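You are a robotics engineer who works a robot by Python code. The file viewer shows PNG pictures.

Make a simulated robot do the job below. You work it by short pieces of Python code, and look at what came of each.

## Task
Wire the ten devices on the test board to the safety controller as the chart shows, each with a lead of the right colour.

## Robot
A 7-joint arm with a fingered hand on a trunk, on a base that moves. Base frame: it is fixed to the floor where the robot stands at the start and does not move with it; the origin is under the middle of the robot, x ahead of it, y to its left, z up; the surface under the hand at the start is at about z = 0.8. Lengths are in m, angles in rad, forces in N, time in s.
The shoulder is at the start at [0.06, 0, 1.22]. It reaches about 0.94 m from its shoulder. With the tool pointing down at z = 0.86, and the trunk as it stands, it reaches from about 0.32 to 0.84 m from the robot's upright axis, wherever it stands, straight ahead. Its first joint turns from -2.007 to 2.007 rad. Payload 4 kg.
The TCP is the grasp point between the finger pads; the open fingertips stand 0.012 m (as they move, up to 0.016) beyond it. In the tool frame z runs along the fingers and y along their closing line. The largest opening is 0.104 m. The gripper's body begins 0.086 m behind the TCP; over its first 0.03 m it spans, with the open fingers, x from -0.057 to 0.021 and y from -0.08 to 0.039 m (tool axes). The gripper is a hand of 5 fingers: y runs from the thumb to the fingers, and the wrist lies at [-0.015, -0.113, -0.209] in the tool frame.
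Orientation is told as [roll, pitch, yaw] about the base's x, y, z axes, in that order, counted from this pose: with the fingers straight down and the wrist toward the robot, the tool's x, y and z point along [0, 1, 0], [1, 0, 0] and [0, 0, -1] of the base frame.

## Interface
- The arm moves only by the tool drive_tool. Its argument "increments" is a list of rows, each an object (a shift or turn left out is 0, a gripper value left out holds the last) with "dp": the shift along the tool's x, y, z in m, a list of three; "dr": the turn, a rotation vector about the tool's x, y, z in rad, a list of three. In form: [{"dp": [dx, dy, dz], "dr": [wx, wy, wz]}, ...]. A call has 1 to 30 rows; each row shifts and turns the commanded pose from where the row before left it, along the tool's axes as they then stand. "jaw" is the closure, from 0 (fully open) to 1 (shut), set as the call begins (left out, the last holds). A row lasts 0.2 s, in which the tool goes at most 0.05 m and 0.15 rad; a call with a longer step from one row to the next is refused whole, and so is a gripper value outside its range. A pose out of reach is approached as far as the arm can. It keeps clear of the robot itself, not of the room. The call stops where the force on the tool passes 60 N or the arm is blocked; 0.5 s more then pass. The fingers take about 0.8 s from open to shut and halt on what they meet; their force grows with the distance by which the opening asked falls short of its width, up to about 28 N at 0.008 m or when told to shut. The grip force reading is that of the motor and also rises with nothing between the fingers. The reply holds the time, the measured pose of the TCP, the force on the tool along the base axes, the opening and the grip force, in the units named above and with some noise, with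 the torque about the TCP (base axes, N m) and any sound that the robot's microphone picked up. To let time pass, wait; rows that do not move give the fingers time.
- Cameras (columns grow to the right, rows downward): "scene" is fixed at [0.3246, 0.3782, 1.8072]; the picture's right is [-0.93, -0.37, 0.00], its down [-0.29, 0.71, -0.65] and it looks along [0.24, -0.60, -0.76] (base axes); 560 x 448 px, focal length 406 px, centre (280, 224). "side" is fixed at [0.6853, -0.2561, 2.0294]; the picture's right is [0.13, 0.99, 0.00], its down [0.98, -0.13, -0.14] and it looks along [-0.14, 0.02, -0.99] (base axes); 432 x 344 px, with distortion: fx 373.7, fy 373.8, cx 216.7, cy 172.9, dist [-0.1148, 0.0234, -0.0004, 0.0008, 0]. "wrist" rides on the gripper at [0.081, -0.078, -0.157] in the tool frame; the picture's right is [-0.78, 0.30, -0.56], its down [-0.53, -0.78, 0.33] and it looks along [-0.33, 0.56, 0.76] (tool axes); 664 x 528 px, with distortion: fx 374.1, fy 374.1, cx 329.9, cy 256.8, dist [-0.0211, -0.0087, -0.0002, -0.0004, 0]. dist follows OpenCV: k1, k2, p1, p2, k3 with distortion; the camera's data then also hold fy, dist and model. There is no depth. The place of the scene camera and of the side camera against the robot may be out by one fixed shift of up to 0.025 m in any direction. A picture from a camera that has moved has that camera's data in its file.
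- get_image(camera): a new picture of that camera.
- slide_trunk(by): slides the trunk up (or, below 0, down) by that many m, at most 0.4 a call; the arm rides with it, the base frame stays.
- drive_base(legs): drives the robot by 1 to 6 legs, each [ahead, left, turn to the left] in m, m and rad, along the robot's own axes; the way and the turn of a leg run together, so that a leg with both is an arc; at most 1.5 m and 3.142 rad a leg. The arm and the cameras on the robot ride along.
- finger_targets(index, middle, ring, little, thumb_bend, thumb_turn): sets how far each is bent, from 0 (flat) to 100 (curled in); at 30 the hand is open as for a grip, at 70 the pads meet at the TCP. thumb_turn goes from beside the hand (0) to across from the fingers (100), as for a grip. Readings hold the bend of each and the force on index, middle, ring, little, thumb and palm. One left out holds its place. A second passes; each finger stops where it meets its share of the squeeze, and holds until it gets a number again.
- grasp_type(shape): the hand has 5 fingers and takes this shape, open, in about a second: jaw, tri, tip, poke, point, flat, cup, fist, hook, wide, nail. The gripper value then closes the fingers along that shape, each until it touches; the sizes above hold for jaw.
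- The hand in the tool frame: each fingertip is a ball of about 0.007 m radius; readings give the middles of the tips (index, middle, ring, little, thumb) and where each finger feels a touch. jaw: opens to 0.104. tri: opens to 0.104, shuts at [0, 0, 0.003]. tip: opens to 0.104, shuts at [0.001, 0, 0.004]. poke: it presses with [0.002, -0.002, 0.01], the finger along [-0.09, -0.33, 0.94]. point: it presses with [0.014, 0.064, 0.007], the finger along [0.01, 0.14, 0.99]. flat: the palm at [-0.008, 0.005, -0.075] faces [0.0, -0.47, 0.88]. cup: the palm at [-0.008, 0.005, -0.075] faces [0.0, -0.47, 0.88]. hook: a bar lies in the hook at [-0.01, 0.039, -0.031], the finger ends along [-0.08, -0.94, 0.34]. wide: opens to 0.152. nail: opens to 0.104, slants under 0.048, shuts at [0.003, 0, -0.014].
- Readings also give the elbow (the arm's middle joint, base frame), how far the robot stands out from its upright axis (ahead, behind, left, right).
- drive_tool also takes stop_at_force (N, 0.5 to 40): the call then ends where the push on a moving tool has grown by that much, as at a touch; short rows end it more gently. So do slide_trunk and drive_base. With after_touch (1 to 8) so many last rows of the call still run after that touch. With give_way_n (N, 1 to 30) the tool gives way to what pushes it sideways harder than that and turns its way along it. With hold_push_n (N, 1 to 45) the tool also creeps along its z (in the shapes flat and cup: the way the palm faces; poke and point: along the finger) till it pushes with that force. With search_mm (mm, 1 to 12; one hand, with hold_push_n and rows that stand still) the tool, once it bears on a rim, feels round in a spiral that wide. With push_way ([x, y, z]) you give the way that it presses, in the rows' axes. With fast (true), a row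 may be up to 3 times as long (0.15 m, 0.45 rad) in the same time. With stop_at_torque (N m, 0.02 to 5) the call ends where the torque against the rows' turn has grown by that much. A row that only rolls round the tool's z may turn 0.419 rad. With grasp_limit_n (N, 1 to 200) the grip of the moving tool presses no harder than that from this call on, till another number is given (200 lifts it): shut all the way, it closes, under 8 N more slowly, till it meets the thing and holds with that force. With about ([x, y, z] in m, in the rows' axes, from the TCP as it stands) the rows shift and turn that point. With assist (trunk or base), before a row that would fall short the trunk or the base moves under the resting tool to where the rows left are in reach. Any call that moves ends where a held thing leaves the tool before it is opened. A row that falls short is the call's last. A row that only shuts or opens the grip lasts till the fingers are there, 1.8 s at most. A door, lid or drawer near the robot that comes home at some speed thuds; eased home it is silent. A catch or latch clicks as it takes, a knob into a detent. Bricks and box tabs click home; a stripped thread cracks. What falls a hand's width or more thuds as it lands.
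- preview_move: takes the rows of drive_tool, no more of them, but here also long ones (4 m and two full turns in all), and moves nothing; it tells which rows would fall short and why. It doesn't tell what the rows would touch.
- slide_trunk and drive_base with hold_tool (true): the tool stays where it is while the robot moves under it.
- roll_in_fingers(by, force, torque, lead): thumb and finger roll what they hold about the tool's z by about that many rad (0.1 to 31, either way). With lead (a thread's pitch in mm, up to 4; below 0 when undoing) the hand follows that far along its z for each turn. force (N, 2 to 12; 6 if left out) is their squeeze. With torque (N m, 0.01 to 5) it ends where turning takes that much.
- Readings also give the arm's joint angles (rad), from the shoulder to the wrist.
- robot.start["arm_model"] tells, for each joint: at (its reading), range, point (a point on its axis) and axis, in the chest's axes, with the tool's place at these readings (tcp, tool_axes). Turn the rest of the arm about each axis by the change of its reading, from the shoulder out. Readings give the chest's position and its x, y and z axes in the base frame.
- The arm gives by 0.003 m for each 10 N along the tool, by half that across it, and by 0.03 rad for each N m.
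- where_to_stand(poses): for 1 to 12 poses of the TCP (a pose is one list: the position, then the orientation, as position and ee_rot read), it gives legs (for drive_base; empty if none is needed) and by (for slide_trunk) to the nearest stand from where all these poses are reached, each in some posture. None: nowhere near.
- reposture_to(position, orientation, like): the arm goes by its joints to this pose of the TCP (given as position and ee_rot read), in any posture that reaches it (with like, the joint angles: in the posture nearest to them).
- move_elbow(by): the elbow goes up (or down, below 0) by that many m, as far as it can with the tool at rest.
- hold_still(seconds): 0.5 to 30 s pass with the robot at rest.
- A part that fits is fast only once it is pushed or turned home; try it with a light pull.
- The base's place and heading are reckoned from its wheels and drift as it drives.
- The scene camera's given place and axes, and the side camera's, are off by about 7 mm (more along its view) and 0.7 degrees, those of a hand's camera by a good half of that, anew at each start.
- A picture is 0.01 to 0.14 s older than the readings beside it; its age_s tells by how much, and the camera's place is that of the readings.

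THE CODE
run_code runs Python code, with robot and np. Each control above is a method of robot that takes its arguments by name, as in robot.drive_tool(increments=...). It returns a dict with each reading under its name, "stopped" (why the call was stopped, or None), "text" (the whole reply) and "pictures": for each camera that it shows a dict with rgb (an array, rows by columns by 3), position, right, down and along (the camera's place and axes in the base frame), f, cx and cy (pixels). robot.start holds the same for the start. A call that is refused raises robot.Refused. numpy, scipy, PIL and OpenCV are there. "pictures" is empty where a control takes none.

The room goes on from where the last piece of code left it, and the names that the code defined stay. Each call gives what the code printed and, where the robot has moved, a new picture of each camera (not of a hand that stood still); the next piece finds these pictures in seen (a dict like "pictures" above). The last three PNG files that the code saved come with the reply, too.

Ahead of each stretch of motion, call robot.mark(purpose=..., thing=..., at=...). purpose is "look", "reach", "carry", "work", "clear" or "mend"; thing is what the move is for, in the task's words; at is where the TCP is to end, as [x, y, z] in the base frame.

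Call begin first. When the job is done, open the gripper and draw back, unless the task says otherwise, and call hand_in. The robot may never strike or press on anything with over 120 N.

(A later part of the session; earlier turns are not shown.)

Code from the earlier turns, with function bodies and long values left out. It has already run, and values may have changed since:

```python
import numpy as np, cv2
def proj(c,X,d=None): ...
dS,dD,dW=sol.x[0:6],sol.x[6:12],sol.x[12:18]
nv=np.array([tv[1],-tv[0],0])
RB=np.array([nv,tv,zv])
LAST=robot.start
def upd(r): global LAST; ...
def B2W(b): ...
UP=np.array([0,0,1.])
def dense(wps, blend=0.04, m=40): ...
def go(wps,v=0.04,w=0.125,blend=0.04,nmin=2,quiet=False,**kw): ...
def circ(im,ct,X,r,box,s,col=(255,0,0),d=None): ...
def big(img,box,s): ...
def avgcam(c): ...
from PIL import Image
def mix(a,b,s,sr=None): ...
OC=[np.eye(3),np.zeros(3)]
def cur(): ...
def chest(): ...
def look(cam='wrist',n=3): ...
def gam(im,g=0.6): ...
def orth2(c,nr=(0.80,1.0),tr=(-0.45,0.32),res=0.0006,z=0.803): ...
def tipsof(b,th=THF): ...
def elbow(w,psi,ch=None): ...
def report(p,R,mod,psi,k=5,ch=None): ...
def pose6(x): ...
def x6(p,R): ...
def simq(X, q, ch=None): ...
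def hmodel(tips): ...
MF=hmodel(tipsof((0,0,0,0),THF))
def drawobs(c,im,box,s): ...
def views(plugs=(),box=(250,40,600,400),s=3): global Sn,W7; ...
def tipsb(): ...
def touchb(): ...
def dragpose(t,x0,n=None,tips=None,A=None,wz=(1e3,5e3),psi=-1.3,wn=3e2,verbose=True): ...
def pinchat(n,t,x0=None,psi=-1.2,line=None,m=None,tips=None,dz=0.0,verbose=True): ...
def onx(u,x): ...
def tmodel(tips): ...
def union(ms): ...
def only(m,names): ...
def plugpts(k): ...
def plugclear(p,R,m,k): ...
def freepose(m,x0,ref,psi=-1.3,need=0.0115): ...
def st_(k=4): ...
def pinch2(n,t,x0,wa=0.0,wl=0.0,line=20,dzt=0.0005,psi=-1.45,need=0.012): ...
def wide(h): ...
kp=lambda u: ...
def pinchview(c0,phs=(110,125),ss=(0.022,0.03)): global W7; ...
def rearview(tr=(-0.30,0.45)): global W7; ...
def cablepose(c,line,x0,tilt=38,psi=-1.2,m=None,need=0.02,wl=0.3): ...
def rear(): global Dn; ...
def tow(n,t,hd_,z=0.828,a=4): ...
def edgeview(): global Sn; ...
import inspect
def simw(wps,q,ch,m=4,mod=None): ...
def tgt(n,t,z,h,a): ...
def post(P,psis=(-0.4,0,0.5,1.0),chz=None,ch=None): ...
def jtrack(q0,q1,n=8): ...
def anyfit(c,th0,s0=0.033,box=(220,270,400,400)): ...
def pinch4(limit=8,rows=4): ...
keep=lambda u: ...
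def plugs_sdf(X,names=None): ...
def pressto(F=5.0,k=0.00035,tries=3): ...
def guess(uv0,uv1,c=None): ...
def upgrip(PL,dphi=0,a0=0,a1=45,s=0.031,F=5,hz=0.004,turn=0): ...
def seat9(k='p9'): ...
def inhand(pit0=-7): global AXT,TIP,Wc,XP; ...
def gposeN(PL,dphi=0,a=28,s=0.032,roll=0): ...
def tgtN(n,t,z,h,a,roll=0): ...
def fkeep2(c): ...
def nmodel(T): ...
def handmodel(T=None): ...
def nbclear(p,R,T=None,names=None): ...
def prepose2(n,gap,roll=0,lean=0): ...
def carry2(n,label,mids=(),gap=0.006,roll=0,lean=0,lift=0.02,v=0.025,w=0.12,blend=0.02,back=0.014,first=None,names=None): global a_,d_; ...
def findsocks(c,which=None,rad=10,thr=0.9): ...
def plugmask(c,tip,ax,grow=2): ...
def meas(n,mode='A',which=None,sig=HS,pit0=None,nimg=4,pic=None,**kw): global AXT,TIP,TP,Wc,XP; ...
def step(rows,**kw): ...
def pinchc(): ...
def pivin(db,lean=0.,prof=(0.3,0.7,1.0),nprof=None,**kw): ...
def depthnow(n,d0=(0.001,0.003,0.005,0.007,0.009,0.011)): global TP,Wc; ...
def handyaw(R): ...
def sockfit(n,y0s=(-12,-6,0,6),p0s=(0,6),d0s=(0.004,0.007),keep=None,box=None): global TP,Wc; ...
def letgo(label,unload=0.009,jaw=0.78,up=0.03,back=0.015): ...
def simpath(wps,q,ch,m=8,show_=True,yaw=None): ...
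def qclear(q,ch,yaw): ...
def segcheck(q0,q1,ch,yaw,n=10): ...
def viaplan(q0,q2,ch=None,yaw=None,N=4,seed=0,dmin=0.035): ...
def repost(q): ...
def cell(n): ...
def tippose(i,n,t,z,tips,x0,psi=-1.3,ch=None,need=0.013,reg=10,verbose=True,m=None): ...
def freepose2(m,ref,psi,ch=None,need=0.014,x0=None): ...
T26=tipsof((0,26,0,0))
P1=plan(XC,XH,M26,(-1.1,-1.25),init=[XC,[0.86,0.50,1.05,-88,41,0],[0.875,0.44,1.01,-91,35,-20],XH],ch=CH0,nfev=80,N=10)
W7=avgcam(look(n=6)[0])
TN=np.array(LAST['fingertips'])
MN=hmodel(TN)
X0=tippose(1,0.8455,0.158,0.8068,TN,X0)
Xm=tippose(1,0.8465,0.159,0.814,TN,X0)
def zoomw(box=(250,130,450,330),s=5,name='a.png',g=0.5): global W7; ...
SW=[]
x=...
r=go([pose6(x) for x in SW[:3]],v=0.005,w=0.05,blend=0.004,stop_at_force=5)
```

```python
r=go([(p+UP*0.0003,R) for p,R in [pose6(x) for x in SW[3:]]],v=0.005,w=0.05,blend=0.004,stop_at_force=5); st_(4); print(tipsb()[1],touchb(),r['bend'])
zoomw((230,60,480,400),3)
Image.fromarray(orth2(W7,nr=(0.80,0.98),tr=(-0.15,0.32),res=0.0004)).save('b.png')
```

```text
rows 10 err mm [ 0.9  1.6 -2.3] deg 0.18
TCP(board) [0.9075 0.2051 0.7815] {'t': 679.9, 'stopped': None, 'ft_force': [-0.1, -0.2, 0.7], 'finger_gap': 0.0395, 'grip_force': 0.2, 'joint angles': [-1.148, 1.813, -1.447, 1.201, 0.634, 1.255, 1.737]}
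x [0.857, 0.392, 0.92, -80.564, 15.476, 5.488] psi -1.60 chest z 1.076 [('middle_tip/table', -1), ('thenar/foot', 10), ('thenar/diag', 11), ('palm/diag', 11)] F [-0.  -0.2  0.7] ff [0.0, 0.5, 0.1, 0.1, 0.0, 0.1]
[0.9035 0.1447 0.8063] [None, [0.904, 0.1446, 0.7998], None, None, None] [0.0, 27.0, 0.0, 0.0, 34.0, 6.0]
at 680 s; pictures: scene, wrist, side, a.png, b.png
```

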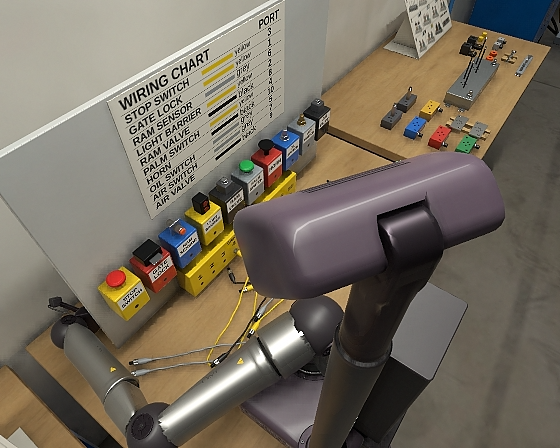

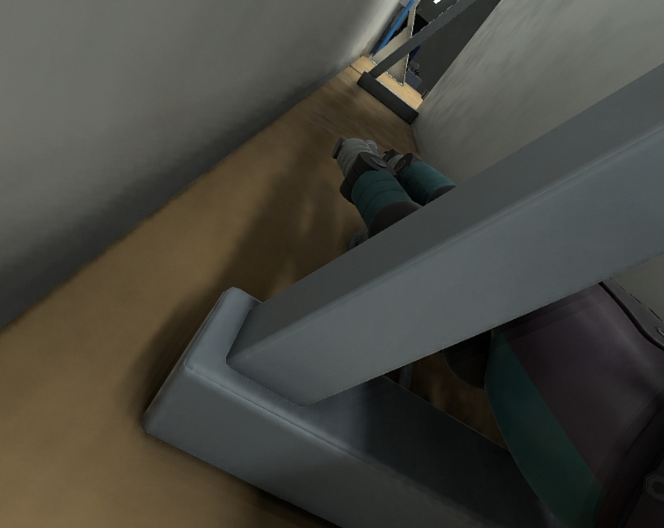

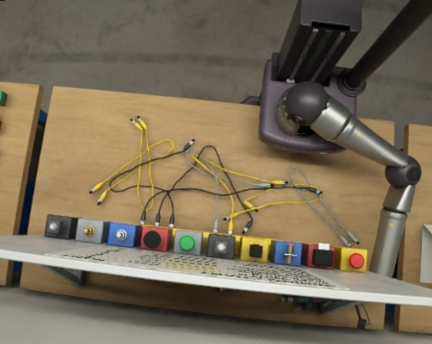

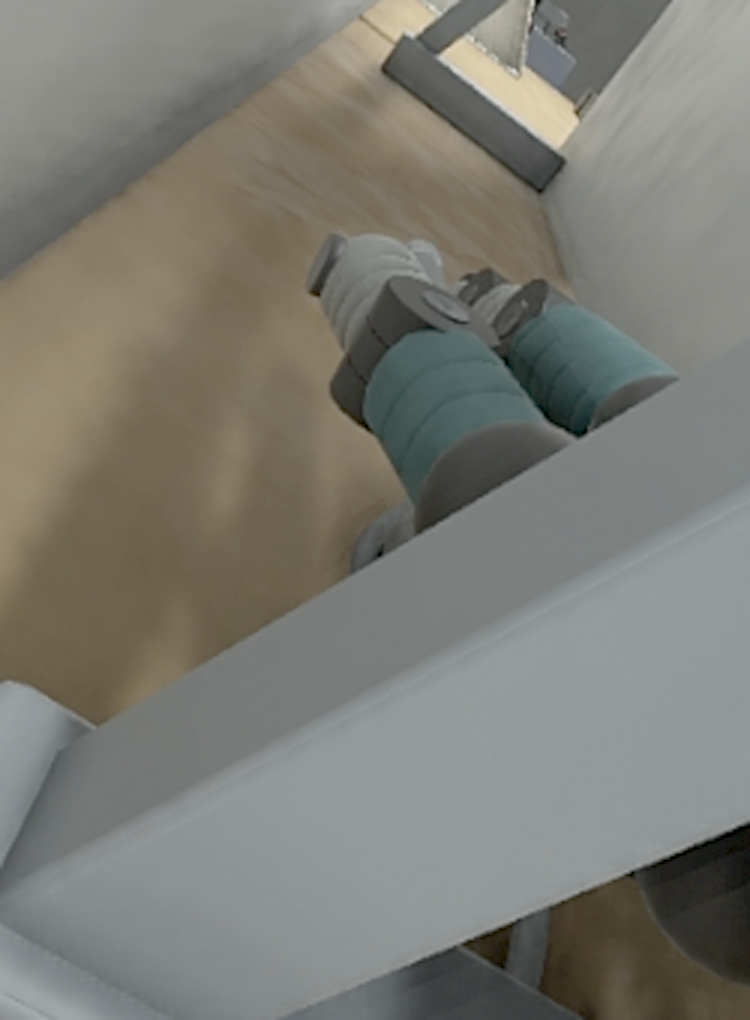

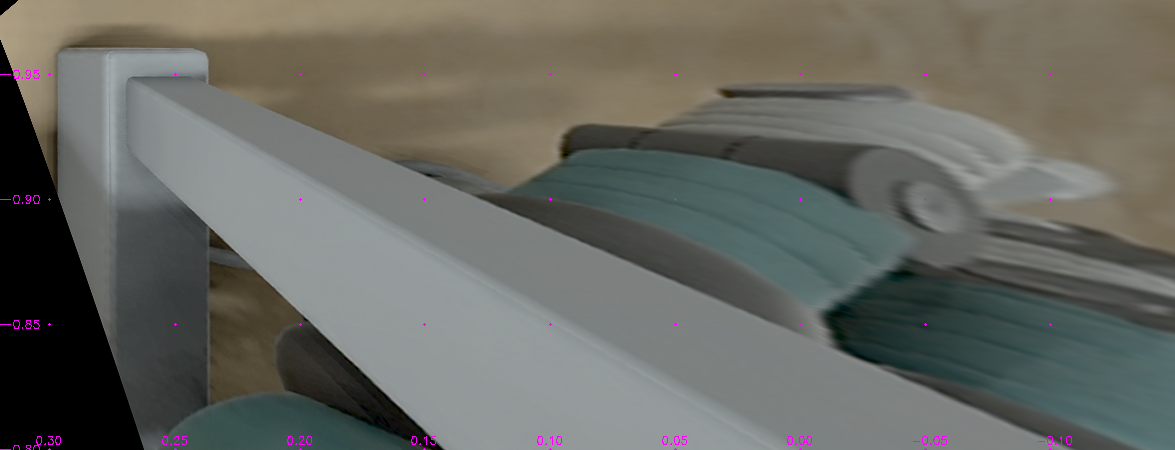

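```python
CHW,YW=chest(); box=(335,210,395,270); im=gam(big(W7['rgb'],box,14),0.5); p,R=cur(); circ(im,W7,p+R@TN[1],0.007,box,14,(0,255,0),dW)
def drawpts(im,box,s,c,pts,col=(255,0,0),r=3):
    for X in pts:
        u=proj(c,B2W(X),dW); cv2.circle(im,(int((u[0]-box[0])*s),int((u[1]-box[1])*s)),r,col,-1)
drawpts(im,box,14,W7,[(0.912,0.1447,0.8027),(0.908,0.13,0.8027),(0.903,0.12,0.8027),(0.897,0.11,0.8027)])
Image.fromarray(im).save('a.png')
for b in (12,16,20,27):
    T=tipsof((0,b,0,0)); x=np.array([0.862,0.38,0.92,-83,16,12.]); print(b)
    for n,t in ((0.897,0.11),(0.90,0.12),(0.902,0.15),(0.902,0.18),(0.90,0.20),(0.895,0.215),(0.885,0.225)):
        x=tippose(1,n,t,0.812,T,x,psi=-1.4)
```

```text
12
middle (0.897, 0.11) [0.87, 0.377, 0.915, -84.179, 16.352, 1.6] [('forearm/board', 6), ('thenar/foot', 7), ('neck/foot', 7), ('flange/diag', 10)]
middle (0.9, 0.12) [0.86, 0.382, 0.923, -82.129, 18.306, 12.683] [('forearm/board', 10), ('palm/foot', 10), ('thenar/foot', 10), ('palm/diag', 11)]
middle (0.902, 0.15) [0.843, 0.398, 0.946, -79.015, 23.664, 29.026] [('thenar/diag', 3), ('flange/board', 7), ('little_tip/table', 7), ('palm/foot', 9)]
middle (0.902, 0.18) [0.834, 0.392, 0.994, -77.375, 37.018, 60.756] [('little_tip/table', -2), ('thenar/diag', -2), ('ring_tip/table', 1), ('flange/board', 3)]
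middle (0.9, 0.2) [0.831, 0.389, 1.017, -75.722, 43.348, 63.066] [('thenar/diag', -4), ('little/foot', -1), ('flange/board', 1), ('ring_tip/table', 2)]
middle (0.895, 0.215) [0.816, 0.416, 1.002, -72.052, 37.723, 37.261] [('thumb/diag', -5), ('thenar/diag', -1), ('little/foot', 1), ('palm/board', 1)]
middle (0.885, 0.225) [0.824, 0.407, 1.026, -75.064, 44.389, 34.036] [('thumb/diag', -3), ('thenar/diag', 0), ('flange/board', 0), ('palm/board', 0)]
16
middle (0.897, 0.11) [0.872, 0.377, 0.91, -83.401, 14.434, -10.312] [('forearm/board', 6), ('neck/foot', 7), ('thenar/foot', 7), ('palm/foot', 9)]
middle (0.9, 0.12) [0.862, 0.382, 0.918, -82.743, 16.136, 11.076] [('forearm/board', 10), ('palm/foot', 11), ('thenar/foot', 11), ('palm/diag', 11)]
middle (0.902, 0.15) [0.845, 0.4, 0.938, -79.665, 20.802, 23.84] [('thenar/diag', 5), ('flange/board', 7), ('palm/foot', 11), ('palm/diag', 12)]
middle (0.902, 0.18) [0.826, 0.433, 0.92, -73.97, 16.401, 7.982] [('thumb/diag', -1), ('palm/board', 4), ('flange/board', 4), ('thenar/diag', 5)]
middle (0.9, 0.2) [0.821, 0.421, 0.974, -74.774, 30.061, 40.531] [('thumb/diag', -2), ('thenar/diag', -1), ('little/foot', 2), ('flange/board', 3)]
middle (0.895, 0.215) [0.819, 0.418, 0.998, -74.239, 36.201, 40.279] [('thumb/diag', -2), ('thenar/diag', 0), ('little/foot', 1), ('flange/board', 2)]
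middle (0.885, 0.225) [0.832, 0.467, 0.953, -78.385, 23.807, 7.943] [('thumb/diag', -6), ('palm/board', 0), ('little/foot', 6), ('little/board', 7)]
20
middle (0.897, 0.11) [0.872, 0.375, 0.907, -81.822, 13.023, -21.083] [('forearm/board', 5), ('palm/foot', 7), ('neck/foot', 7), ('thenar/foot', 8)]
middle (0.9, 0.12) [0.864, 0.381, 0.914, -82.596, 14.139, 5.192] [('forearm/board', 10), ('neck/foot', 11), ('thenar/foot', 11), ('palm/diag', 12)]
middle (0.902, 0.15) [0.847, 0.396, 0.94, -81.528, 20.969, 32.513] [('thenar/diag', 6), ('flange/board', 9), ('palm/foot', 10), ('little_tip/table', 10)]
middle (0.902, 0.18) [0.835, 0.408, 0.966, -79.728, 28.191, 47.841] [('thenar/diag', 2), ('little_tip/table', 2), ('flange/board', 5), ('little/foot', 7)]
middle (0.9, 0.2) [0.821, 0.427, 0.961, -75.89, 26.316, 38.865] [('thumb/diag', 0), ('thenar/diag', 1), ('little/foot', 3), ('flange/board', 4)]
middle (0.895, 0.215) [0.819, 0.422, 0.99, -75.532, 33.56, 40.391] [('thumb/diag', 0), ('thenar/diag', 2), ('palm/board', 3), ('flange/board', 3)]
middle (0.885, 0.225) [0.83, 0.406, 1.023, -79.508, 42.658, 38.147] [('thenar/diag', 0), ('thumb/diag', 1), ('palm/board', 1), ('flange/board', 1)]
27
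middle (0.897, 0.11) [0.872, 0.372, 0.899, -81.062, 9.668, -20.165] [('forearm/board', 2), ('neck/foot', 5), ('flange/foot', 6), ('palm/foot', 6)]
middle (0.9, 0.12) [0.869, 0.379, 0.905, -80.478, 10.857, -15.086] [('forearm/board', 8), ('neck/foot', 9), ('thenar/foot', 9), ('flange/diag', 10)]
middle (0.902, 0.15) [0.853, 0.396, 0.93, -76.392, 16.204, -12.469] [('thenar/diag', 8), ('palm/diag', 8), ('flange/board', 10), ('thenar/foot', 11)]
middle (0.902, 0.18) [0.849, 0.387, 0.989, -68.56, 32.445, -35.314] [('palm/diag', 0), ('thumb/diag', 0), ('thenar/diag', 0), ('flange/board', 5)]
middle (0.9, 0.2) [0.837, 0.412, 0.98, -67.583, 29.428, -30.056] [('thumb/diag', -7), ('thumb/foot', -1), ('palm/diag', -1), ('flange/board', 1)]
middle (0.895, 0.215) [0.849, 0.371, 1.037, -62.218, 48.25, -45.865] [('thumb/foot', -9), ('thumb/diag', -5), ('palm/diag', -3), ('index/diag', -1)]
middle (0.885, 0.225) [0.849, 0.373, 1.044, -65.233, 50.423, -41.765] [('thumb/foot', -5), ('thumb/diag', -2), ('palm/diag', 1), ('flange/board', 2)]
at 680 s; pictures: a.png
```

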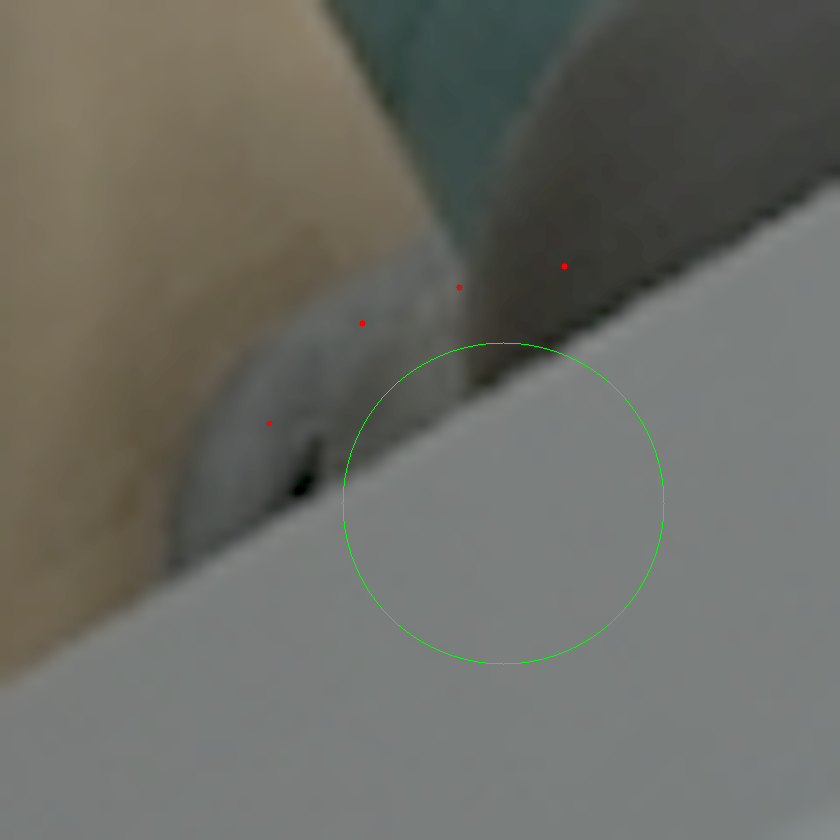

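```python
for b in (18,25,32):
    T=tipsof((b,0,0,0)); x=np.array([0.872,0.38,0.91,-87,14,-10.]); print(b)
    for n,t in ((0.90,0.115),(0.906,0.125),(0.907,0.15),(0.905,0.175),(0.90,0.195),(0.893,0.21),(0.885,0.225)):
        x0=x.copy(); x0[5]=min(x[5],-10)
        x=tippose(0,n,t,0.812,T,x0,psi=-1.4)
```

```text
18
index (0.9, 0.115) [0.875, 0.377, 0.907, -83.703, 12.592, -37.304] [('forearm/board', 6), ('cam/table', 6), ('thumb/table', 8), ('palm/foot', 8)]
index (0.906, 0.125) [0.871, 0.38, 0.921, -80.361, 15.91, -43.792] [('thumb/table', 6), ('forearm/board', 9), ('thenar/foot', 9), ('flange/diag', 11)]
index (0.907, 0.15) [0.863, 0.387, 0.953, -78.999, 23.14, -33.415] [('palm/diag', 12), ('flange/board', 12), ('thenar/foot', 13), ('forearm/board', 15)]
index (0.905, 0.175) [0.859, 0.396, 0.977, -77.727, 28.889, -34.602] [('thenar/diag', 9), ('palm/diag', 9), ('flange/board', 10), ('thumb/diag', 10)]
index (0.9, 0.195) [0.859, 0.388, 1.01, -77.144, 37.847, -35.671] [('palm/diag', 6), ('thumb/diag', 6), ('thenar/diag', 8), ('flange/board', 8)]
index (0.893, 0.21) [0.854, 0.417, 0.996, -81.07, 34.012, -20.596] [('thumb/diag', 4), ('palm/board', 7), ('thumb/foot', 8), ('flange/board', 9)]
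index (0.885, 0.225) [0.864, 0.378, 1.045, -82.754, 49.127, -27.995] [('thumb/diag', 4), ('thenar/diag', 7), ('thumb/foot', 8), ('flange/board', 8)]
25
index (0.9, 0.115) [0.872, 0.376, 0.901, -83.708, 9.578, -23.878] [('forearm/board', 5), ('palm/foot', 8), ('neck/foot', 8), ('flange/foot', 9)]
index (0.906, 0.125) [0.872, 0.382, 0.91, -85.343, 12.142, -5.061] [('forearm/board', 10), ('thenar/foot', 10), ('neck/foot', 10), ('flange/diag', 11)]
index (0.907, 0.15) [0.86, 0.397, 0.928, -82.49, 16.152, -3.507] [('palm/diag', 13), ('thenar/diag', 13), ('thenar/foot', 13), ('flange/board', 13)]
index (0.905, 0.175) [0.848, 0.418, 0.932, -82.742, 18.547, 13.073] [('thenar/diag', 6), ('flange/board', 8), ('palm/board', 8), ('thumb/diag', 12)]
index (0.9, 0.195) [0.845, 0.438, 0.932, -80.192, 17.042, -6.378] [('thumb/diag', 3), ('palm/board', 7), ('thenar/diag', 7), ('thenar/foot', 10)]
index (0.893, 0.21) [0.856, 0.468, 0.906, -86.667, 11.966, 6.527] [('thumb/diag', 3), ('palm/board', 4), ('little_tip/board', 5), ('little/board', 5)]
index (0.885, 0.225) [0.855, 0.446, 0.976, -83.483, 27.288, -16.918] [('thumb/diag', 2), ('palm/board', 6), ('thumb/foot', 8), ('little/board', 12)]
32
index (0.9, 0.115) [0.872, 0.373, 0.896, -83.07, 6.902, -21.273] [('forearm/board', 3), ('flange/foot', 7), ('neck/foot', 8), ('palm/foot', 9)]
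index (0.906, 0.125) [0.871, 0.381, 0.899, -80.749, 7.657, -25.064] [('forearm/board', 10), ('neck/foot', 10), ('palm/foot', 10), ('thenar/foot', 11)]
index (0.907, 0.15) [0.859, 0.397, 0.917, -81.719, 11.948, -4.711] [('palm/diag', 13), ('flange/board', 13), ('thenar/foot', 13), ('thenar/diag', 14)]
index (0.905, 0.175) [0.848, 0.424, 0.909, -82.678, 11.102, 9.952] [('thenar/diag', 8), ('palm/board', 9), ('flange/board', 9), ('thenar/foot', 11)]
index (0.9, 0.195) [0.847, 0.444, 0.912, -83.129, 11.478, 7.499] [('thumb/diag', 4), ('palm/board', 6), ('thenar/diag', 6), ('little/board', 11)]
index (0.893, 0.21) [0.838, 0.437, 0.953, -74.57, 20.118, -26.039] [('thumb/diag', 1), ('palm/board', 5), ('thumb/foot', 6), ('flange/board', 8)]
index (0.885, 0.225) [0.851, 0.439, 0.978, -82.423, 26.444, -11.537] [('thumb/diag', 1), ('palm/board', 5), ('thenar/diag', 8), ('little/board', 11)]
at 680 s; pictures: none, as the robot has not moved
```

```python
T22=tipsof((22,0,0,0)); TU=tipsof((22,27,0,0)); MUU=union([hmodel(TU),MF,MN])
XA=tippose(0,0.9065,0.128,0.822,T22,np.array([0.868,0.385,0.92,-83,13,-18.]),psi=-1.35)
xa=x6(*cur()); XL=tippose(1,0.897,0.146,0.818,TN,np.array([0.862,0.39,0.925,-83,14,-2.]),psi=-1.5,m=MUU,reg=30)
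print(((pose6(XL)[0]+T22@pose6(XL)[1].T)@RB.T).round(3))
r=go([(cur()[0]+UP*0.006-nv*0.003,cur()[1]),pose6(XL)],v=0.006,w=0.04,blend=0.004,stop_at_force=5); st_()
if not r['stopped']:
    CHW,YW=chest(); dz=elbow(B2W(XL[:3]),-1.25)[2]-r['elbow'][2]; print(dz)
    r=upd(robot.move_elbow(by=float(dz))); st_()
    r=upd(robot.finger_targets(index=22,middle=0)); print(r['bend'],r['finger forces']); print(tipsb())
```

```text
index (0.9065, 0.128) [0.867, 0.385, 0.92, -82.626, 12.544, -17.762] [('palm/diag', 13), ('forearm/board', 13), ('flange/diag', 14), ('thenar/foot', 14)]
middle (0.897, 0.146) [0.856, 0.4, 0.919, -79.485, 12.582, -6.689] [('thenar/diag', 10), ('palm/diag', 10), ('flange/board', 11), ('thenar/foot', 12)]
[[0.916 0.146 0.822]
 [0.906 0.121 0.853]
 [0.883 0.126 0.859]
 [0.856 0.147 0.858]
 [0.947 0.186 0.851]]
rows 9 err mm [-1.9 -1.2  1.1] deg 0.25
TCP(board) [0.8915 0.2031 0.7894] {'t': 682.1, 'stopped': None, 'ft_force': [-0.5, 0.4, 0.4], 'finger_gap': 0.0395, 'grip_force': 0.0, 'joint angles': [-1.155, 1.792, -1.419, 1.194, 0.548, 1.29, 1.559]}
x [0.854, 0.398, 0.921, -79.555, 12.787, -6.832] psi -1.57 chest z 1.076 [('flange/board', 10), ('middle_tip/table', 12), ('palm/diag', 12), ('thenar/diag', 12)] F [-0.6  0.3  0.4] ff [0.0, 0.0, 0.0, 0.1, 0.0, 0.1]
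0.0568542062817734
x [0.854, 0.398, 0.921, -79.44, 12.787, -6.832] psi -1.30 chest z 1.070 [('flange/board', 10), ('palm/diag', 12), ('middle_tip/table', 12), ('thenar/diag', 12)] F [-0.   0.1 -0.6] ff [0.0, 0.1, 0.0, 0.0, 0.0, 0.0]
[15.0, 10.0, 0.0, 0.0, 34.0, 6.0] [0.1, 0.1, 0.0, 0.0, 0.0, 0.1]
[[0.9167 0.1402 0.8335]
 [0.9021 0.1266 0.8434]
 [0.8819 0.1246 0.8598]
 [0.855  0.1458 0.8625]
 [0.9448 0.1857 0.8514]]
at 685 s; pictures: scene, wrist, side
```

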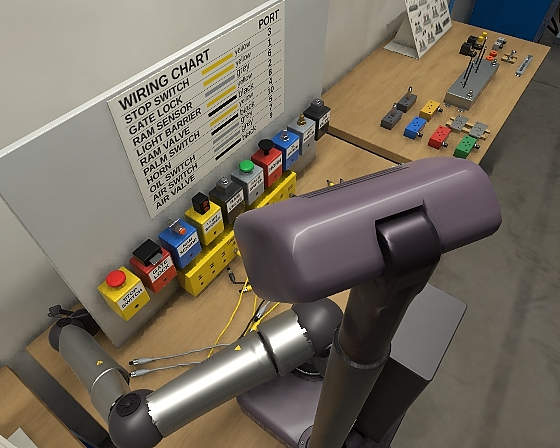

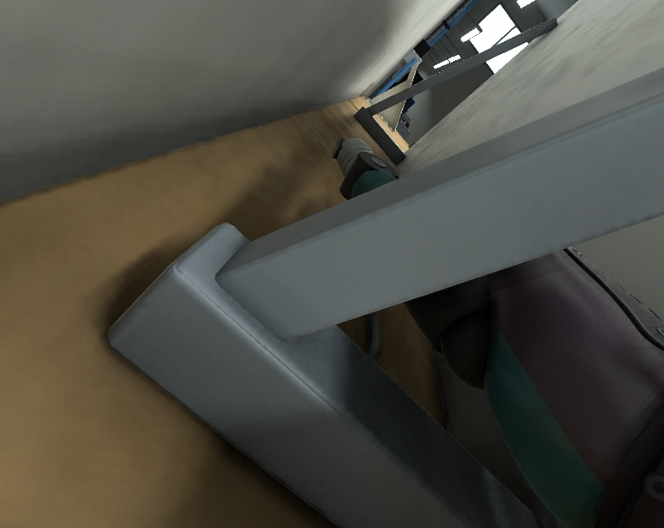

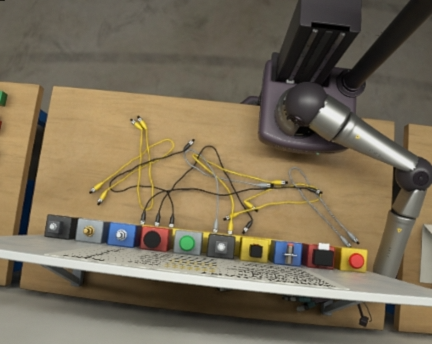

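```python
r=upd(robot.get_image(camera='wrist')); TN=np.array(LAST['fingertips']); MN=hmodel(TN); print(LAST['bend'],TN.round(4).tolist(),T22[0].round(4)); CHW,YW=chest()
XA=tippose(0,0.9062,0.127,0.818,TN,np.array([0.868,0.382,0.92,-81,14,-30.]),reg=30)
for s in (0.33,0.66): print(report(*mix(cur(),pose6(XA),s),MN,-1.3,3))
r=go([pose6(XA)],v=0.008,w=0.06,stop_at_force=4); st_(); print(tipsb()[0])
zoomw((250,120,450,320),5)
Image.fromarray(orth2(W7,nr=(0.80,0.98),tr=(-0.15,0.32),res=0.0004)).save('b.png')
```

```text
Traceback (most recent call last):
  File "code376", line 1, in <module>
    r=upd(robot.get_image(camera='wrist')); TN=np.array(LAST['fingertips']); MN=hmodel(TN); print(LAST['bend'],TN.round(4).tolist(),T22[0].round(4)); CHW,YW=chest()
                                                        ~~~~^^^^^^^^^^^^^^
KeyError: 'fingertips'
at 685 s; pictures: none, as the robot has not moved
```

```python
r=upd(robot.hold_still(seconds=0.5)); TN=np.array(LAST['fingertips']); MN=hmodel(TN); print(LAST['bend'],TN.round(4).tolist(),T22[0].round(4)); CHW,YW=chest()
XA=tippose(0,0.9062,0.127,0.818,TN,np.array([0.868,0.382,0.92,-81,14,-30.]),reg=30)
for s in (0.33,0.66): print(report(*mix(cur(),pose6(XA),s),MN,-1.3,3))
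r=go([pose6(XA)],v=0.008,w=0.06,stop_at_force=4); st_(); print(tipsb()[0])
zoomw((250,120,450,320),5)
Image.fromarray(orth2(W7,nr=(0.80,0.98),tr=(-0.15,0.32),res=0.0004)).save('b.png')
```

```text
[19.0, 7.0, 0.0, 0.0, 34.0, 6.0] [[0.0079, 0.0749, -0.0058], [-0.0107, 0.097, -0.011], [-0.0326, 0.0978, -0.0236], [-0.0551, 0.0749, -0.0358], [0.0413, 0.0556, -0.0466]] [ 0.0072  0.0706 -0.0017]
index (0.9062, 0.127) [0.869, 0.383, 0.921, -79.333, 14.746, -48.933] [('cam/table', 7), ('thumb/table', 7), ('forearm/board', 11), ('thenar/foot', 11)]
[('palm/diag', 12), ('flange/board', 13), ('thenar/foot', 14)]
[('palm/diag', 13), ('thenar/foot', 13), ('flange/diag', 14)]
rows 15 err mm [ 2.  -0.5 -0.9] deg 0.25
TCP(board) [0.8532 0.1759 0.8017] {'t': 688.5, 'stopped': None, 'ft_force': [0.7, 0.2, 1.3], 'finger_gap': 0.0423, 'grip_force': 0.1, 'joint angles': [-1.018, 1.541, -1.04, 1.173, 0.056, 1.325, 1.08]}
x [0.87, 0.382, 0.92, -79.13, 14.871, -48.782] psi -1.11 chest z 1.070 [('index_tip/table', 6), ('thumb/table', 6), ('cam/table', 6), ('forearm/board', 10)] F [0.6 0.4 1.3] ff [0.0, 0.1, 0.1, 0.0, 0.0, 0.0]
[0.9034 0.1289 0.8133]
at 688 s; pictures: scene, wrist, side, a.png, b.png
```

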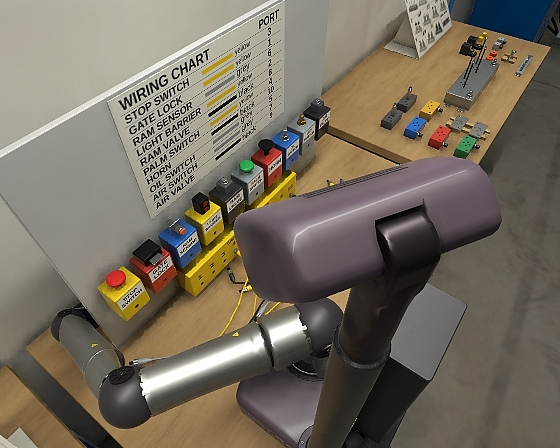

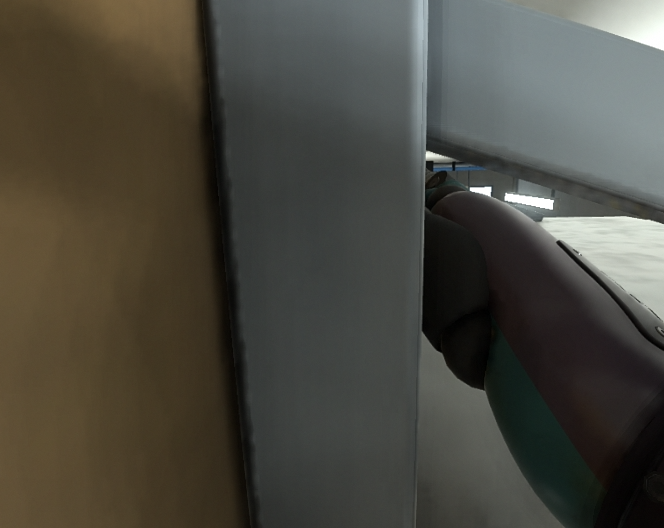

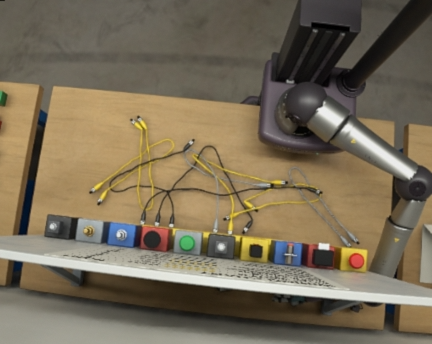

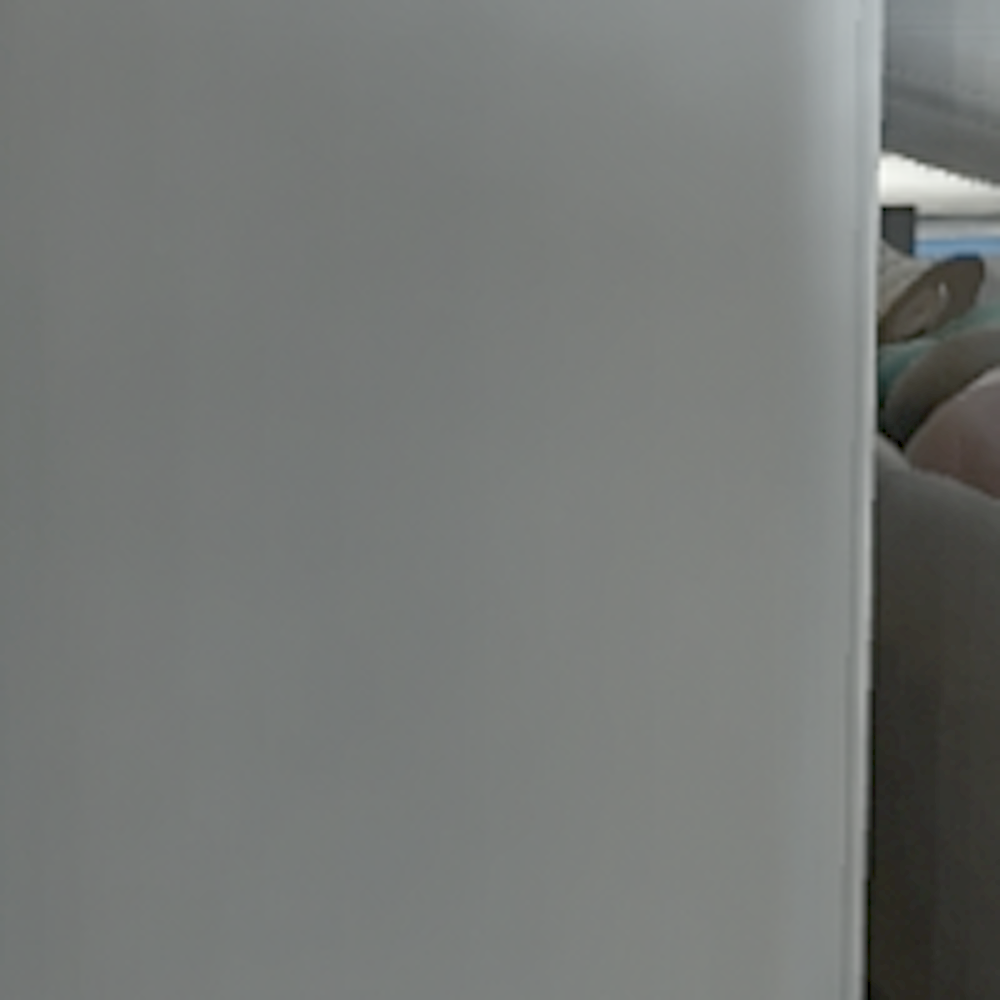

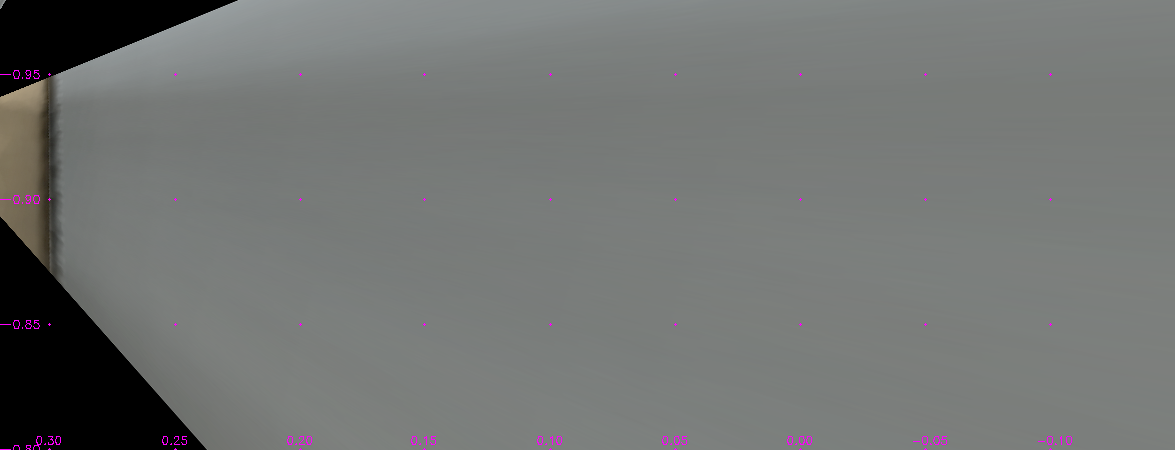

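```python
s=inspect.getsource(tippose).replace("verbose=True,m=None):","verbose=True,m=None,roll=None):").replace("(x-x0)*XS*reg]","(x-x0)*XS*reg,0 if roll is None else (x[5]-roll)*0.5]"); exec(s)
TN=np.array(LAST['fingertips']); MN=hmodel(TN); print(LAST['bend'],TN.round(4).tolist()); CHW,YW=chest()
x=np.array([0.868,0.382,0.92,-83,14,-15.])
XA=tippose(0,0.9062,0.127,0.818,TN,x,roll=-18); x=XA; ST=[]
for n,t,ro in ((0.9062,0.127,-18),(0.910,0.14,-18),(0.9105,0.155,-20),(0.907,0.172,-22),(0.901,0.188,-24),(0.893,0.203,-24),(0.886,0.215,-22)):
    x=tippose(0,n,t,0.812,TN,x,roll=ro,reg=25); ST.append(x)
for s in (0.25,0.5,0.75): print(report(*mix(cur(),pose6(XA),s),MN,-1.2,3))
for q_,s_ in simq([XA]+ST,np.array(LAST['joint angles']))[::2]: print('   ',q_.round(2),round(s_,2))
```

```text
[22.0, 0.0, 0.0, 0.0, 70.0, 3.0] [[0.0083, 0.0692, -0.0024], [-0.0116, 0.1056, -0.0207], [-0.0326, 0.0978, -0.0236], [-0.0551, 0.0749, -0.0358], [0.0413, 0.0556, -0.0466]]
index (0.9062, 0.127) [0.87, 0.383, 0.916, -83.444, 12.416, -17.937] [('forearm/board', 12), ('thenar/foot', 12), ('flange/diag', 12), ('palm/diag', 14)]
index (0.9062, 0.127) [0.871, 0.381, 0.917, -83.717, 13.87, -17.638] [('forearm/board', 10), ('thenar/foot', 10), ('flange/diag', 11), ('palm/diag', 15)]
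index (0.91, 0.14) [0.863, 0.385, 0.931, -80.7, 17.151, -17.983] [('thenar/foot', 13), ('palm/diag', 13), ('forearm/board', 13), ('flange/board', 14)]
index (0.9105, 0.155) [0.859, 0.394, 0.941, -78.979, 19.338, -19.713] [('palm/diag', 11), ('flange/board', 11), ('thenar/foot', 12), ('thenar/diag', 12)]
index (0.907, 0.172) [0.856, 0.399, 0.962, -77.844, 24.321, -24.79] [('thenar/diag', 7), ('palm/diag', 8), ('flange/board', 9), ('thumb/diag', 11)]
index (0.901, 0.188) [0.856, 0.407, 0.975, -78.123, 27.559, -29.338] [('thumb/diag', 6), ('thenar/diag', 7), ('palm/diag', 7), ('flange/board', 8)]
index (0.893, 0.203) [0.853, 0.42, 0.979, -80.272, 28.618, -23.831] [('thumb/diag', 6), ('flange/board', 9), ('palm/board', 9), ('thumb/foot', 9)]
index (0.886, 0.215) [0.858, 0.411, 1.005, -82.331, 35.757, -25.371] [('thumb/diag', 6), ('palm/board', 8), ('flange/board', 9), ('thumb/foot', 10)]
[('index_tip/table', 9), ('flange/diag', 10), ('forearm/board', 10)]
[('flange/diag', 10), ('index_tip/table', 10), ('forearm/board', 10)]
[('forearm/board', 11), ('flange/diag', 11), ('index_tip/table', 11)]
    [-1.05  1.61 -1.15  1.16  0.21  1.31  1.57] -1.23
    [-1.06  1.56 -1.12  1.21  0.23  1.24  1.53] -1.19
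    [-1.08  1.46 -1.07  1.23  0.23  1.22  1.37] -1.09
    [-1.09  1.42 -1.05  1.21  0.28  1.28  1.4 ] -1.05
at 688 s; pictures: none, as the robot has not moved
```

```python
r=go([pose6(XA)],v=0.008,w=0.08,stop_at_force=5,quiet=True); print(r['stopped'],tipsb()[0])
if not r['stopped']:
    p,R=pose6(ST[0]); e=np.r_[0.9062,0.127]-tipsb()[0][:2]; print(e)
    r=go([(p+B2W([e[0],e[1],0])-UP*0.0015,R)],v=0.0025,w=0.03,stop_at_force=1.5); st_(); print(tipsb()[0],touchb())
zoomw((250,120,450,320),5)
```

```text
None [0.9057 0.1278 0.8194]
[ 0.0005 -0.0008]
rows 5 err mm [-0.4  1.2 -0.4] deg 0.15
TCP(board) [0.8786 0.1842 0.7809] {'t': 692.5, 'stopped': "stopped in row 5: the force on the tool changed by as much as was asked; the commanded pose now lies on the row's line, as far along as the tool got", 'ft_force': [0.3, 0.1, 1.3], 'finger_gap': 0.0425, 'grip_force': 0.0, 'joint angles': [-1.047, 1.588, -1.138, 1.178, 0.206, 1.297, 1.567]}
x [0.871, 0.382, 0.915, -83.706, 13.73, -17.584] psi -1.22 chest z 1.061 [('index_tip/table', 3), ('thenar/foot', 8), ('forearm/board', 10), ('flange/diag', 12)] F [0.3 0.2 1.3] ff [0.0, 0.0, 0.0, 0.0, 0.1, 0.0]
[0.9055 0.1268 0.8101] []
at 692 s; pictures: scene, wrist, side, a.png
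```

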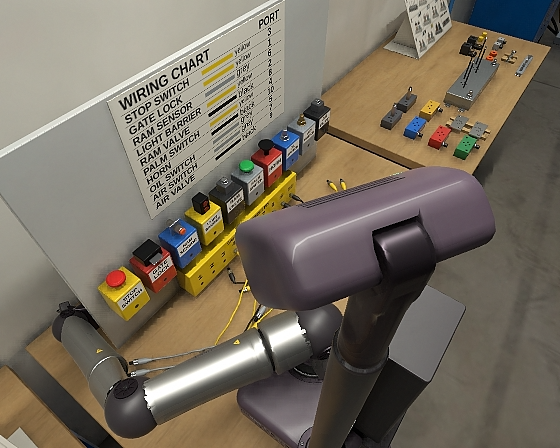

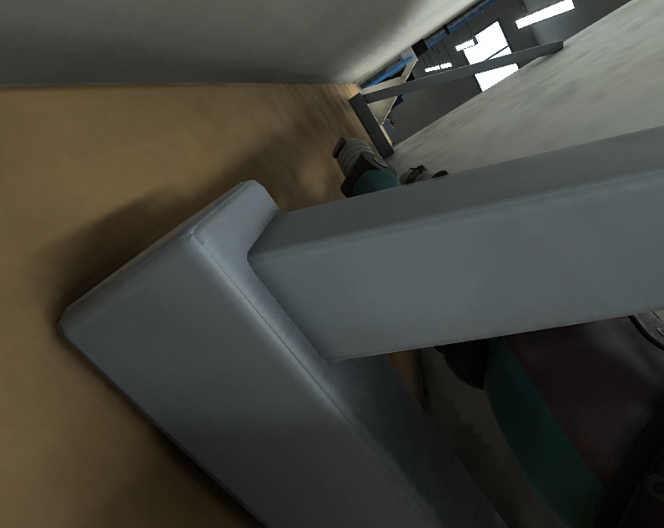

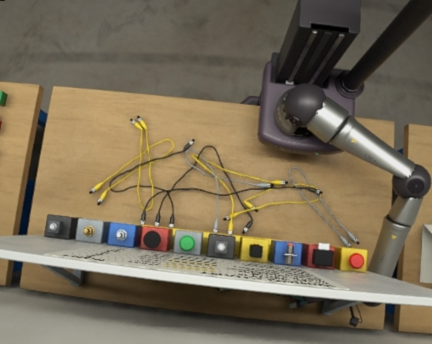

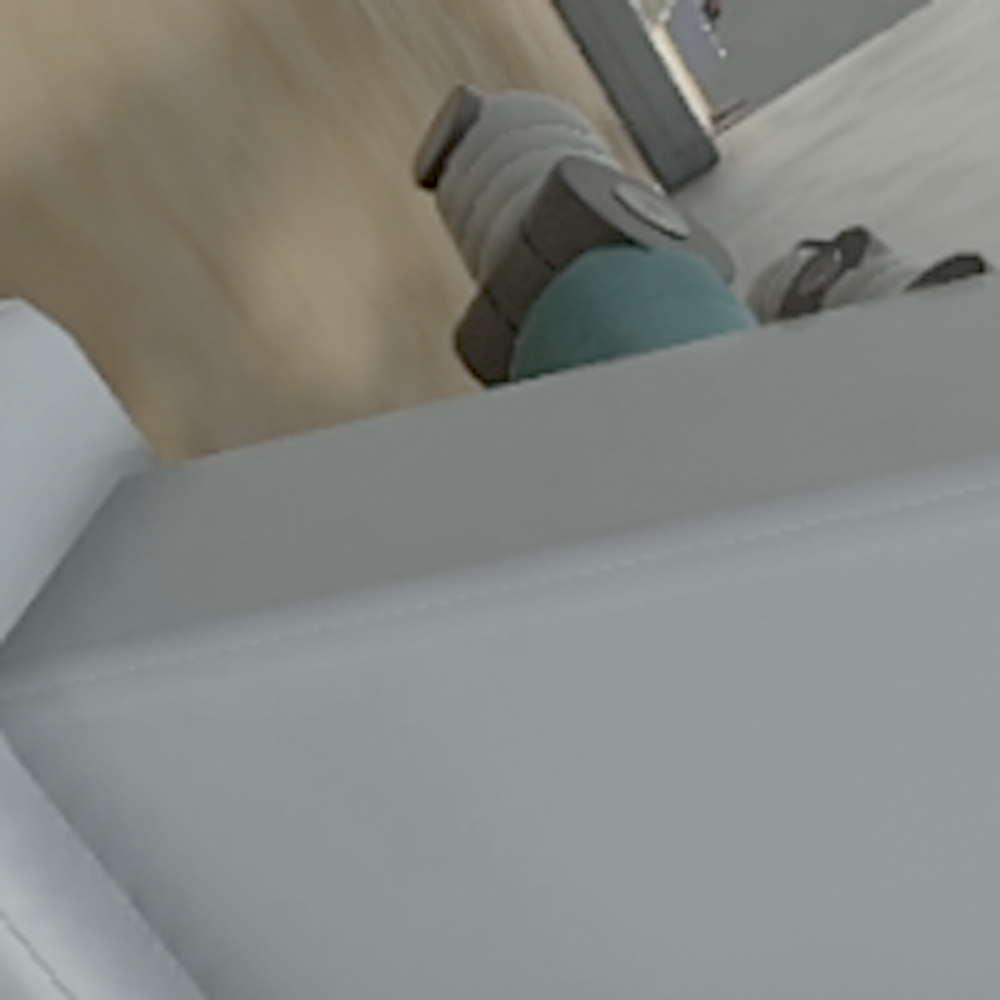

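```python
r=upd(robot.hold_still(seconds=1.0)); print(r['text']); st_(6); print(tipsb()[0],touchb())
```

```text
t: 693.5
position: [0.8966, -0.0375, 0.7808]
ee_rot: [-0.336, -0.448, -1.5]
ft_force: [0.2, 0.6, 0.6]
mean force: [0.13, 0.78, 0.93]
moment: [-0.1, -0.05, 0.0]
finger_gap: 0.0423
grip_force: 0.1
shape: fingers
bend: [22.0, 0.0, 0.0, 0.0, 70.0, 3.0]
finger forces: [0.0, 0.0, 0.1, 0.1, 0.0, 0.0]
fingertips: [[0.0075, 0.0694, -0.0018], [-0.0116, 0.1056, -0.0207], [-0.0326, 0.0978, -0.0236], [-0.0551, 0.0749, -0.0358], [0.0413, 0.0556, -0.0466]]
joint angles: [-1.047, 1.59, -1.136, 1.18, 0.206, 1.293, 1.567]
elbow: [0.6353, 0.2621, 1.0562]
trunk travel left (down, up): [-0.641, 0.349]
robot x, y, heading: [0.3341, 0.0287, -0.249]
stands out: [0.639, 0.276, 0.376, 0.276]
chest position: [0.335, 0.028, 1.0612]
chest axes: [[0.9704, -0.2417, -0.0015], [0.2417, 0.9704, -0.002], [0.0019, 0.0016, 1.0]]
stops so far: 1
x [0.871, 0.38, 0.914, -83.701, 13.618, -17.559] psi -1.22 chest z 1.061 [('index_tip/table', 3), ('thenar/foot', 8), ('forearm/board', 9), ('flange/diag', 12), ('neck/foot', 13), ('palm/foot', 13)] F [0.  0.6 0.6] ff [0.0, 0.0, 0.1, 0.1, 0.0, 0.0]
[0.9048 0.1255 0.8102] []
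at 694 s; pictures: scene, wrist, side
```

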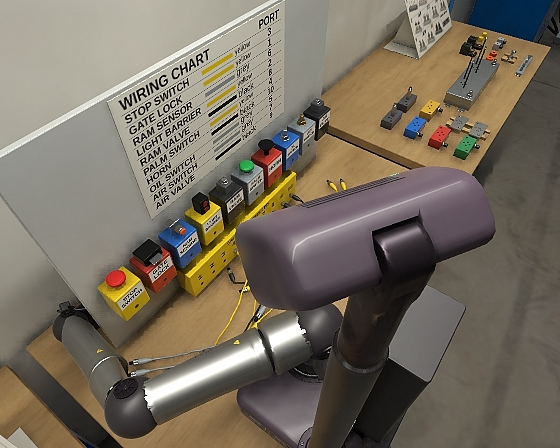

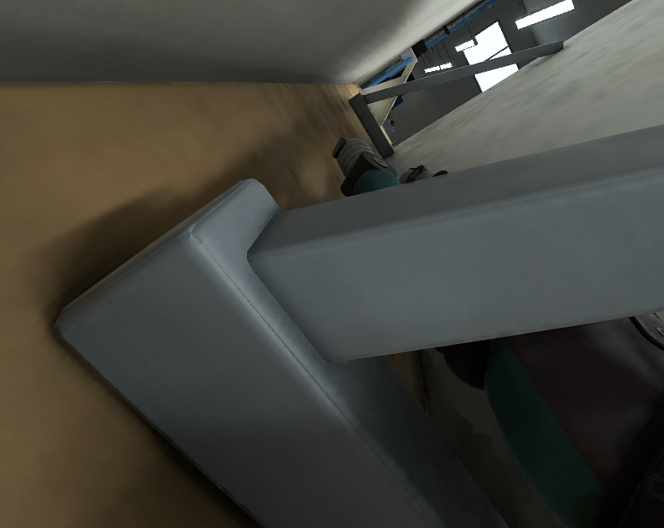

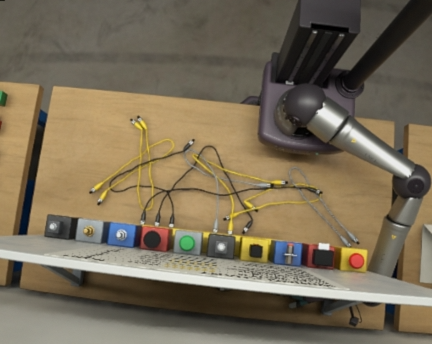

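```python
def nudge(dB,still=4,**kw):
    p,R=cur(); r=upd(robot.drive_tool(increments=[dict(dp=[float(v) for v in R.T@B2W(dB)])]+[dict(dp=[0,0,0])]*still,**kw))
    print(r['stopped'],'meanF',None if r.get('mean force') is None else (RB@OC[0]@np.array(r['mean force'])).round(2),'M',r['moment'],'ff',r['finger forces'],'tips',tipsb()[:2].tolist(),touchb()); return r
r=nudge([0,0,-0.001])
```

```text
None meanF [-0.15  0.5   1.05] M [-0.06, 0.01, 0.03] ff [0.1, 0.0, 0.0, 0.1, 0.0, 0.0] tips [[0.9054, 0.1248, 0.811], [0.9005, 0.1012, 0.8472]] []
at 695 s; pictures: scene, wrist, side
```

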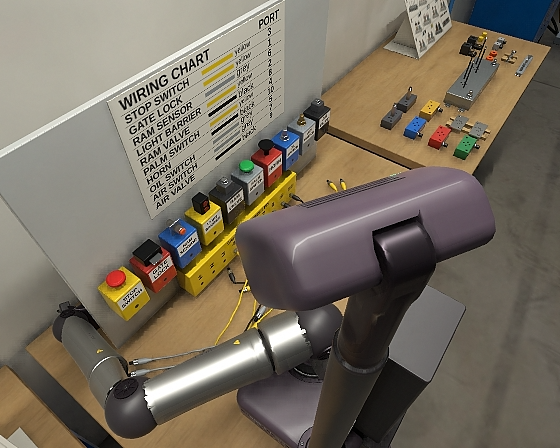

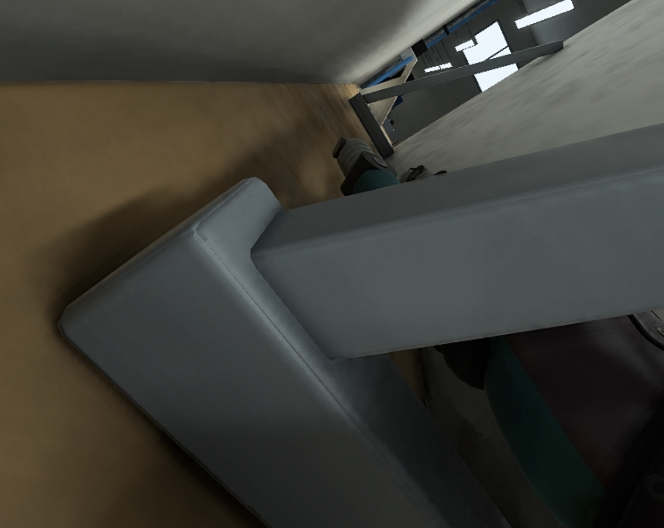

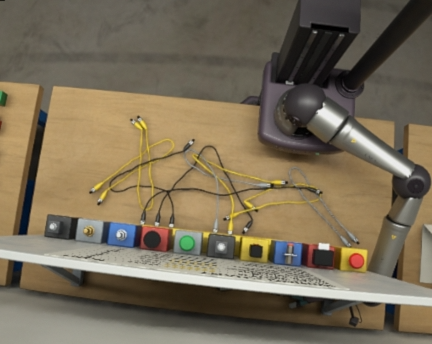

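```python
def stroke(xs,push=2.0,dz=0.0,v=0.006,**kw):
    p,R=cur(); pw=pose6(xs[len(xs)//2])[1].T@(-UP)
    r=go([(pp+UP*dz,RR) for pp,RR in [pose6(x) for x in xs]],v=v,w=0.04,blend=0.005,hold_push_n=push,push_way=[float(a) for a in pw],**kw); st_(); print(tipsb()[:2].tolist(),touchb()); return r
robot.mark(purpose='work',thing='grey lead behind the board',at=[float(v) for v in pose6(ST[-1])[0]])
r=stroke(ST[1:3],dz=-0.0014); print(r['text'][:400])
```

```text
rows 7 err mm [ 1.6 -1.2 -3.3] deg 0.49
TCP(board) [0.8778 0.2102 0.7846] {'t': 696.7, 'stopped': None, 'ft_force': [-0.3, -1.6, 2.8], 'finger_gap': 0.0423, 'grip_force': 0.1, 'joint angles': [-1.08, 1.52, -1.101, 1.218, 0.215, 1.227, 1.489]}
x [0.86, 0.394, 0.936, -79.198, 19.094, -19.419] psi -1.17 chest z 1.061 [('index_tip/table', 4), ('thenar/foot', 8), ('palm/diag', 11), ('flange/board', 13)] F [ 0.1 -1.6  2.8] ff [0.0, 0.0, 0.0, 0.1, 0.1, 0.0]
[[0.9113, 0.1502, 0.811], [0.9106, 0.1249, 0.8426]] []
t: 696.7
position: [0.9032, -0.011, 0.7846]
ee_rot: [-0.347, -0.348, -1.408]
ft_force: [-0.3, -1.6, 2.8]
moment: [-0.12, -0.08, -0.01]
finger_gap: 0.0423
grip_force: 0.1
shape: fingers
bend: [19.0, 0.0, 0.0, 0.0, 70.0, 2.0]
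finger forces: [0.0, 0.0, 0.0, 0.1, 0.1, 0.0]
fingertips: [[0.0059, 0.0732, -0.0038], [-0.0116, 0.1056, -0.0207], [-0.0326, 0.0978, -0.0236], [-0.0551, 0.0749, -0.0358], [0.041
at 697 s; pictures: scene, wrist, side
```

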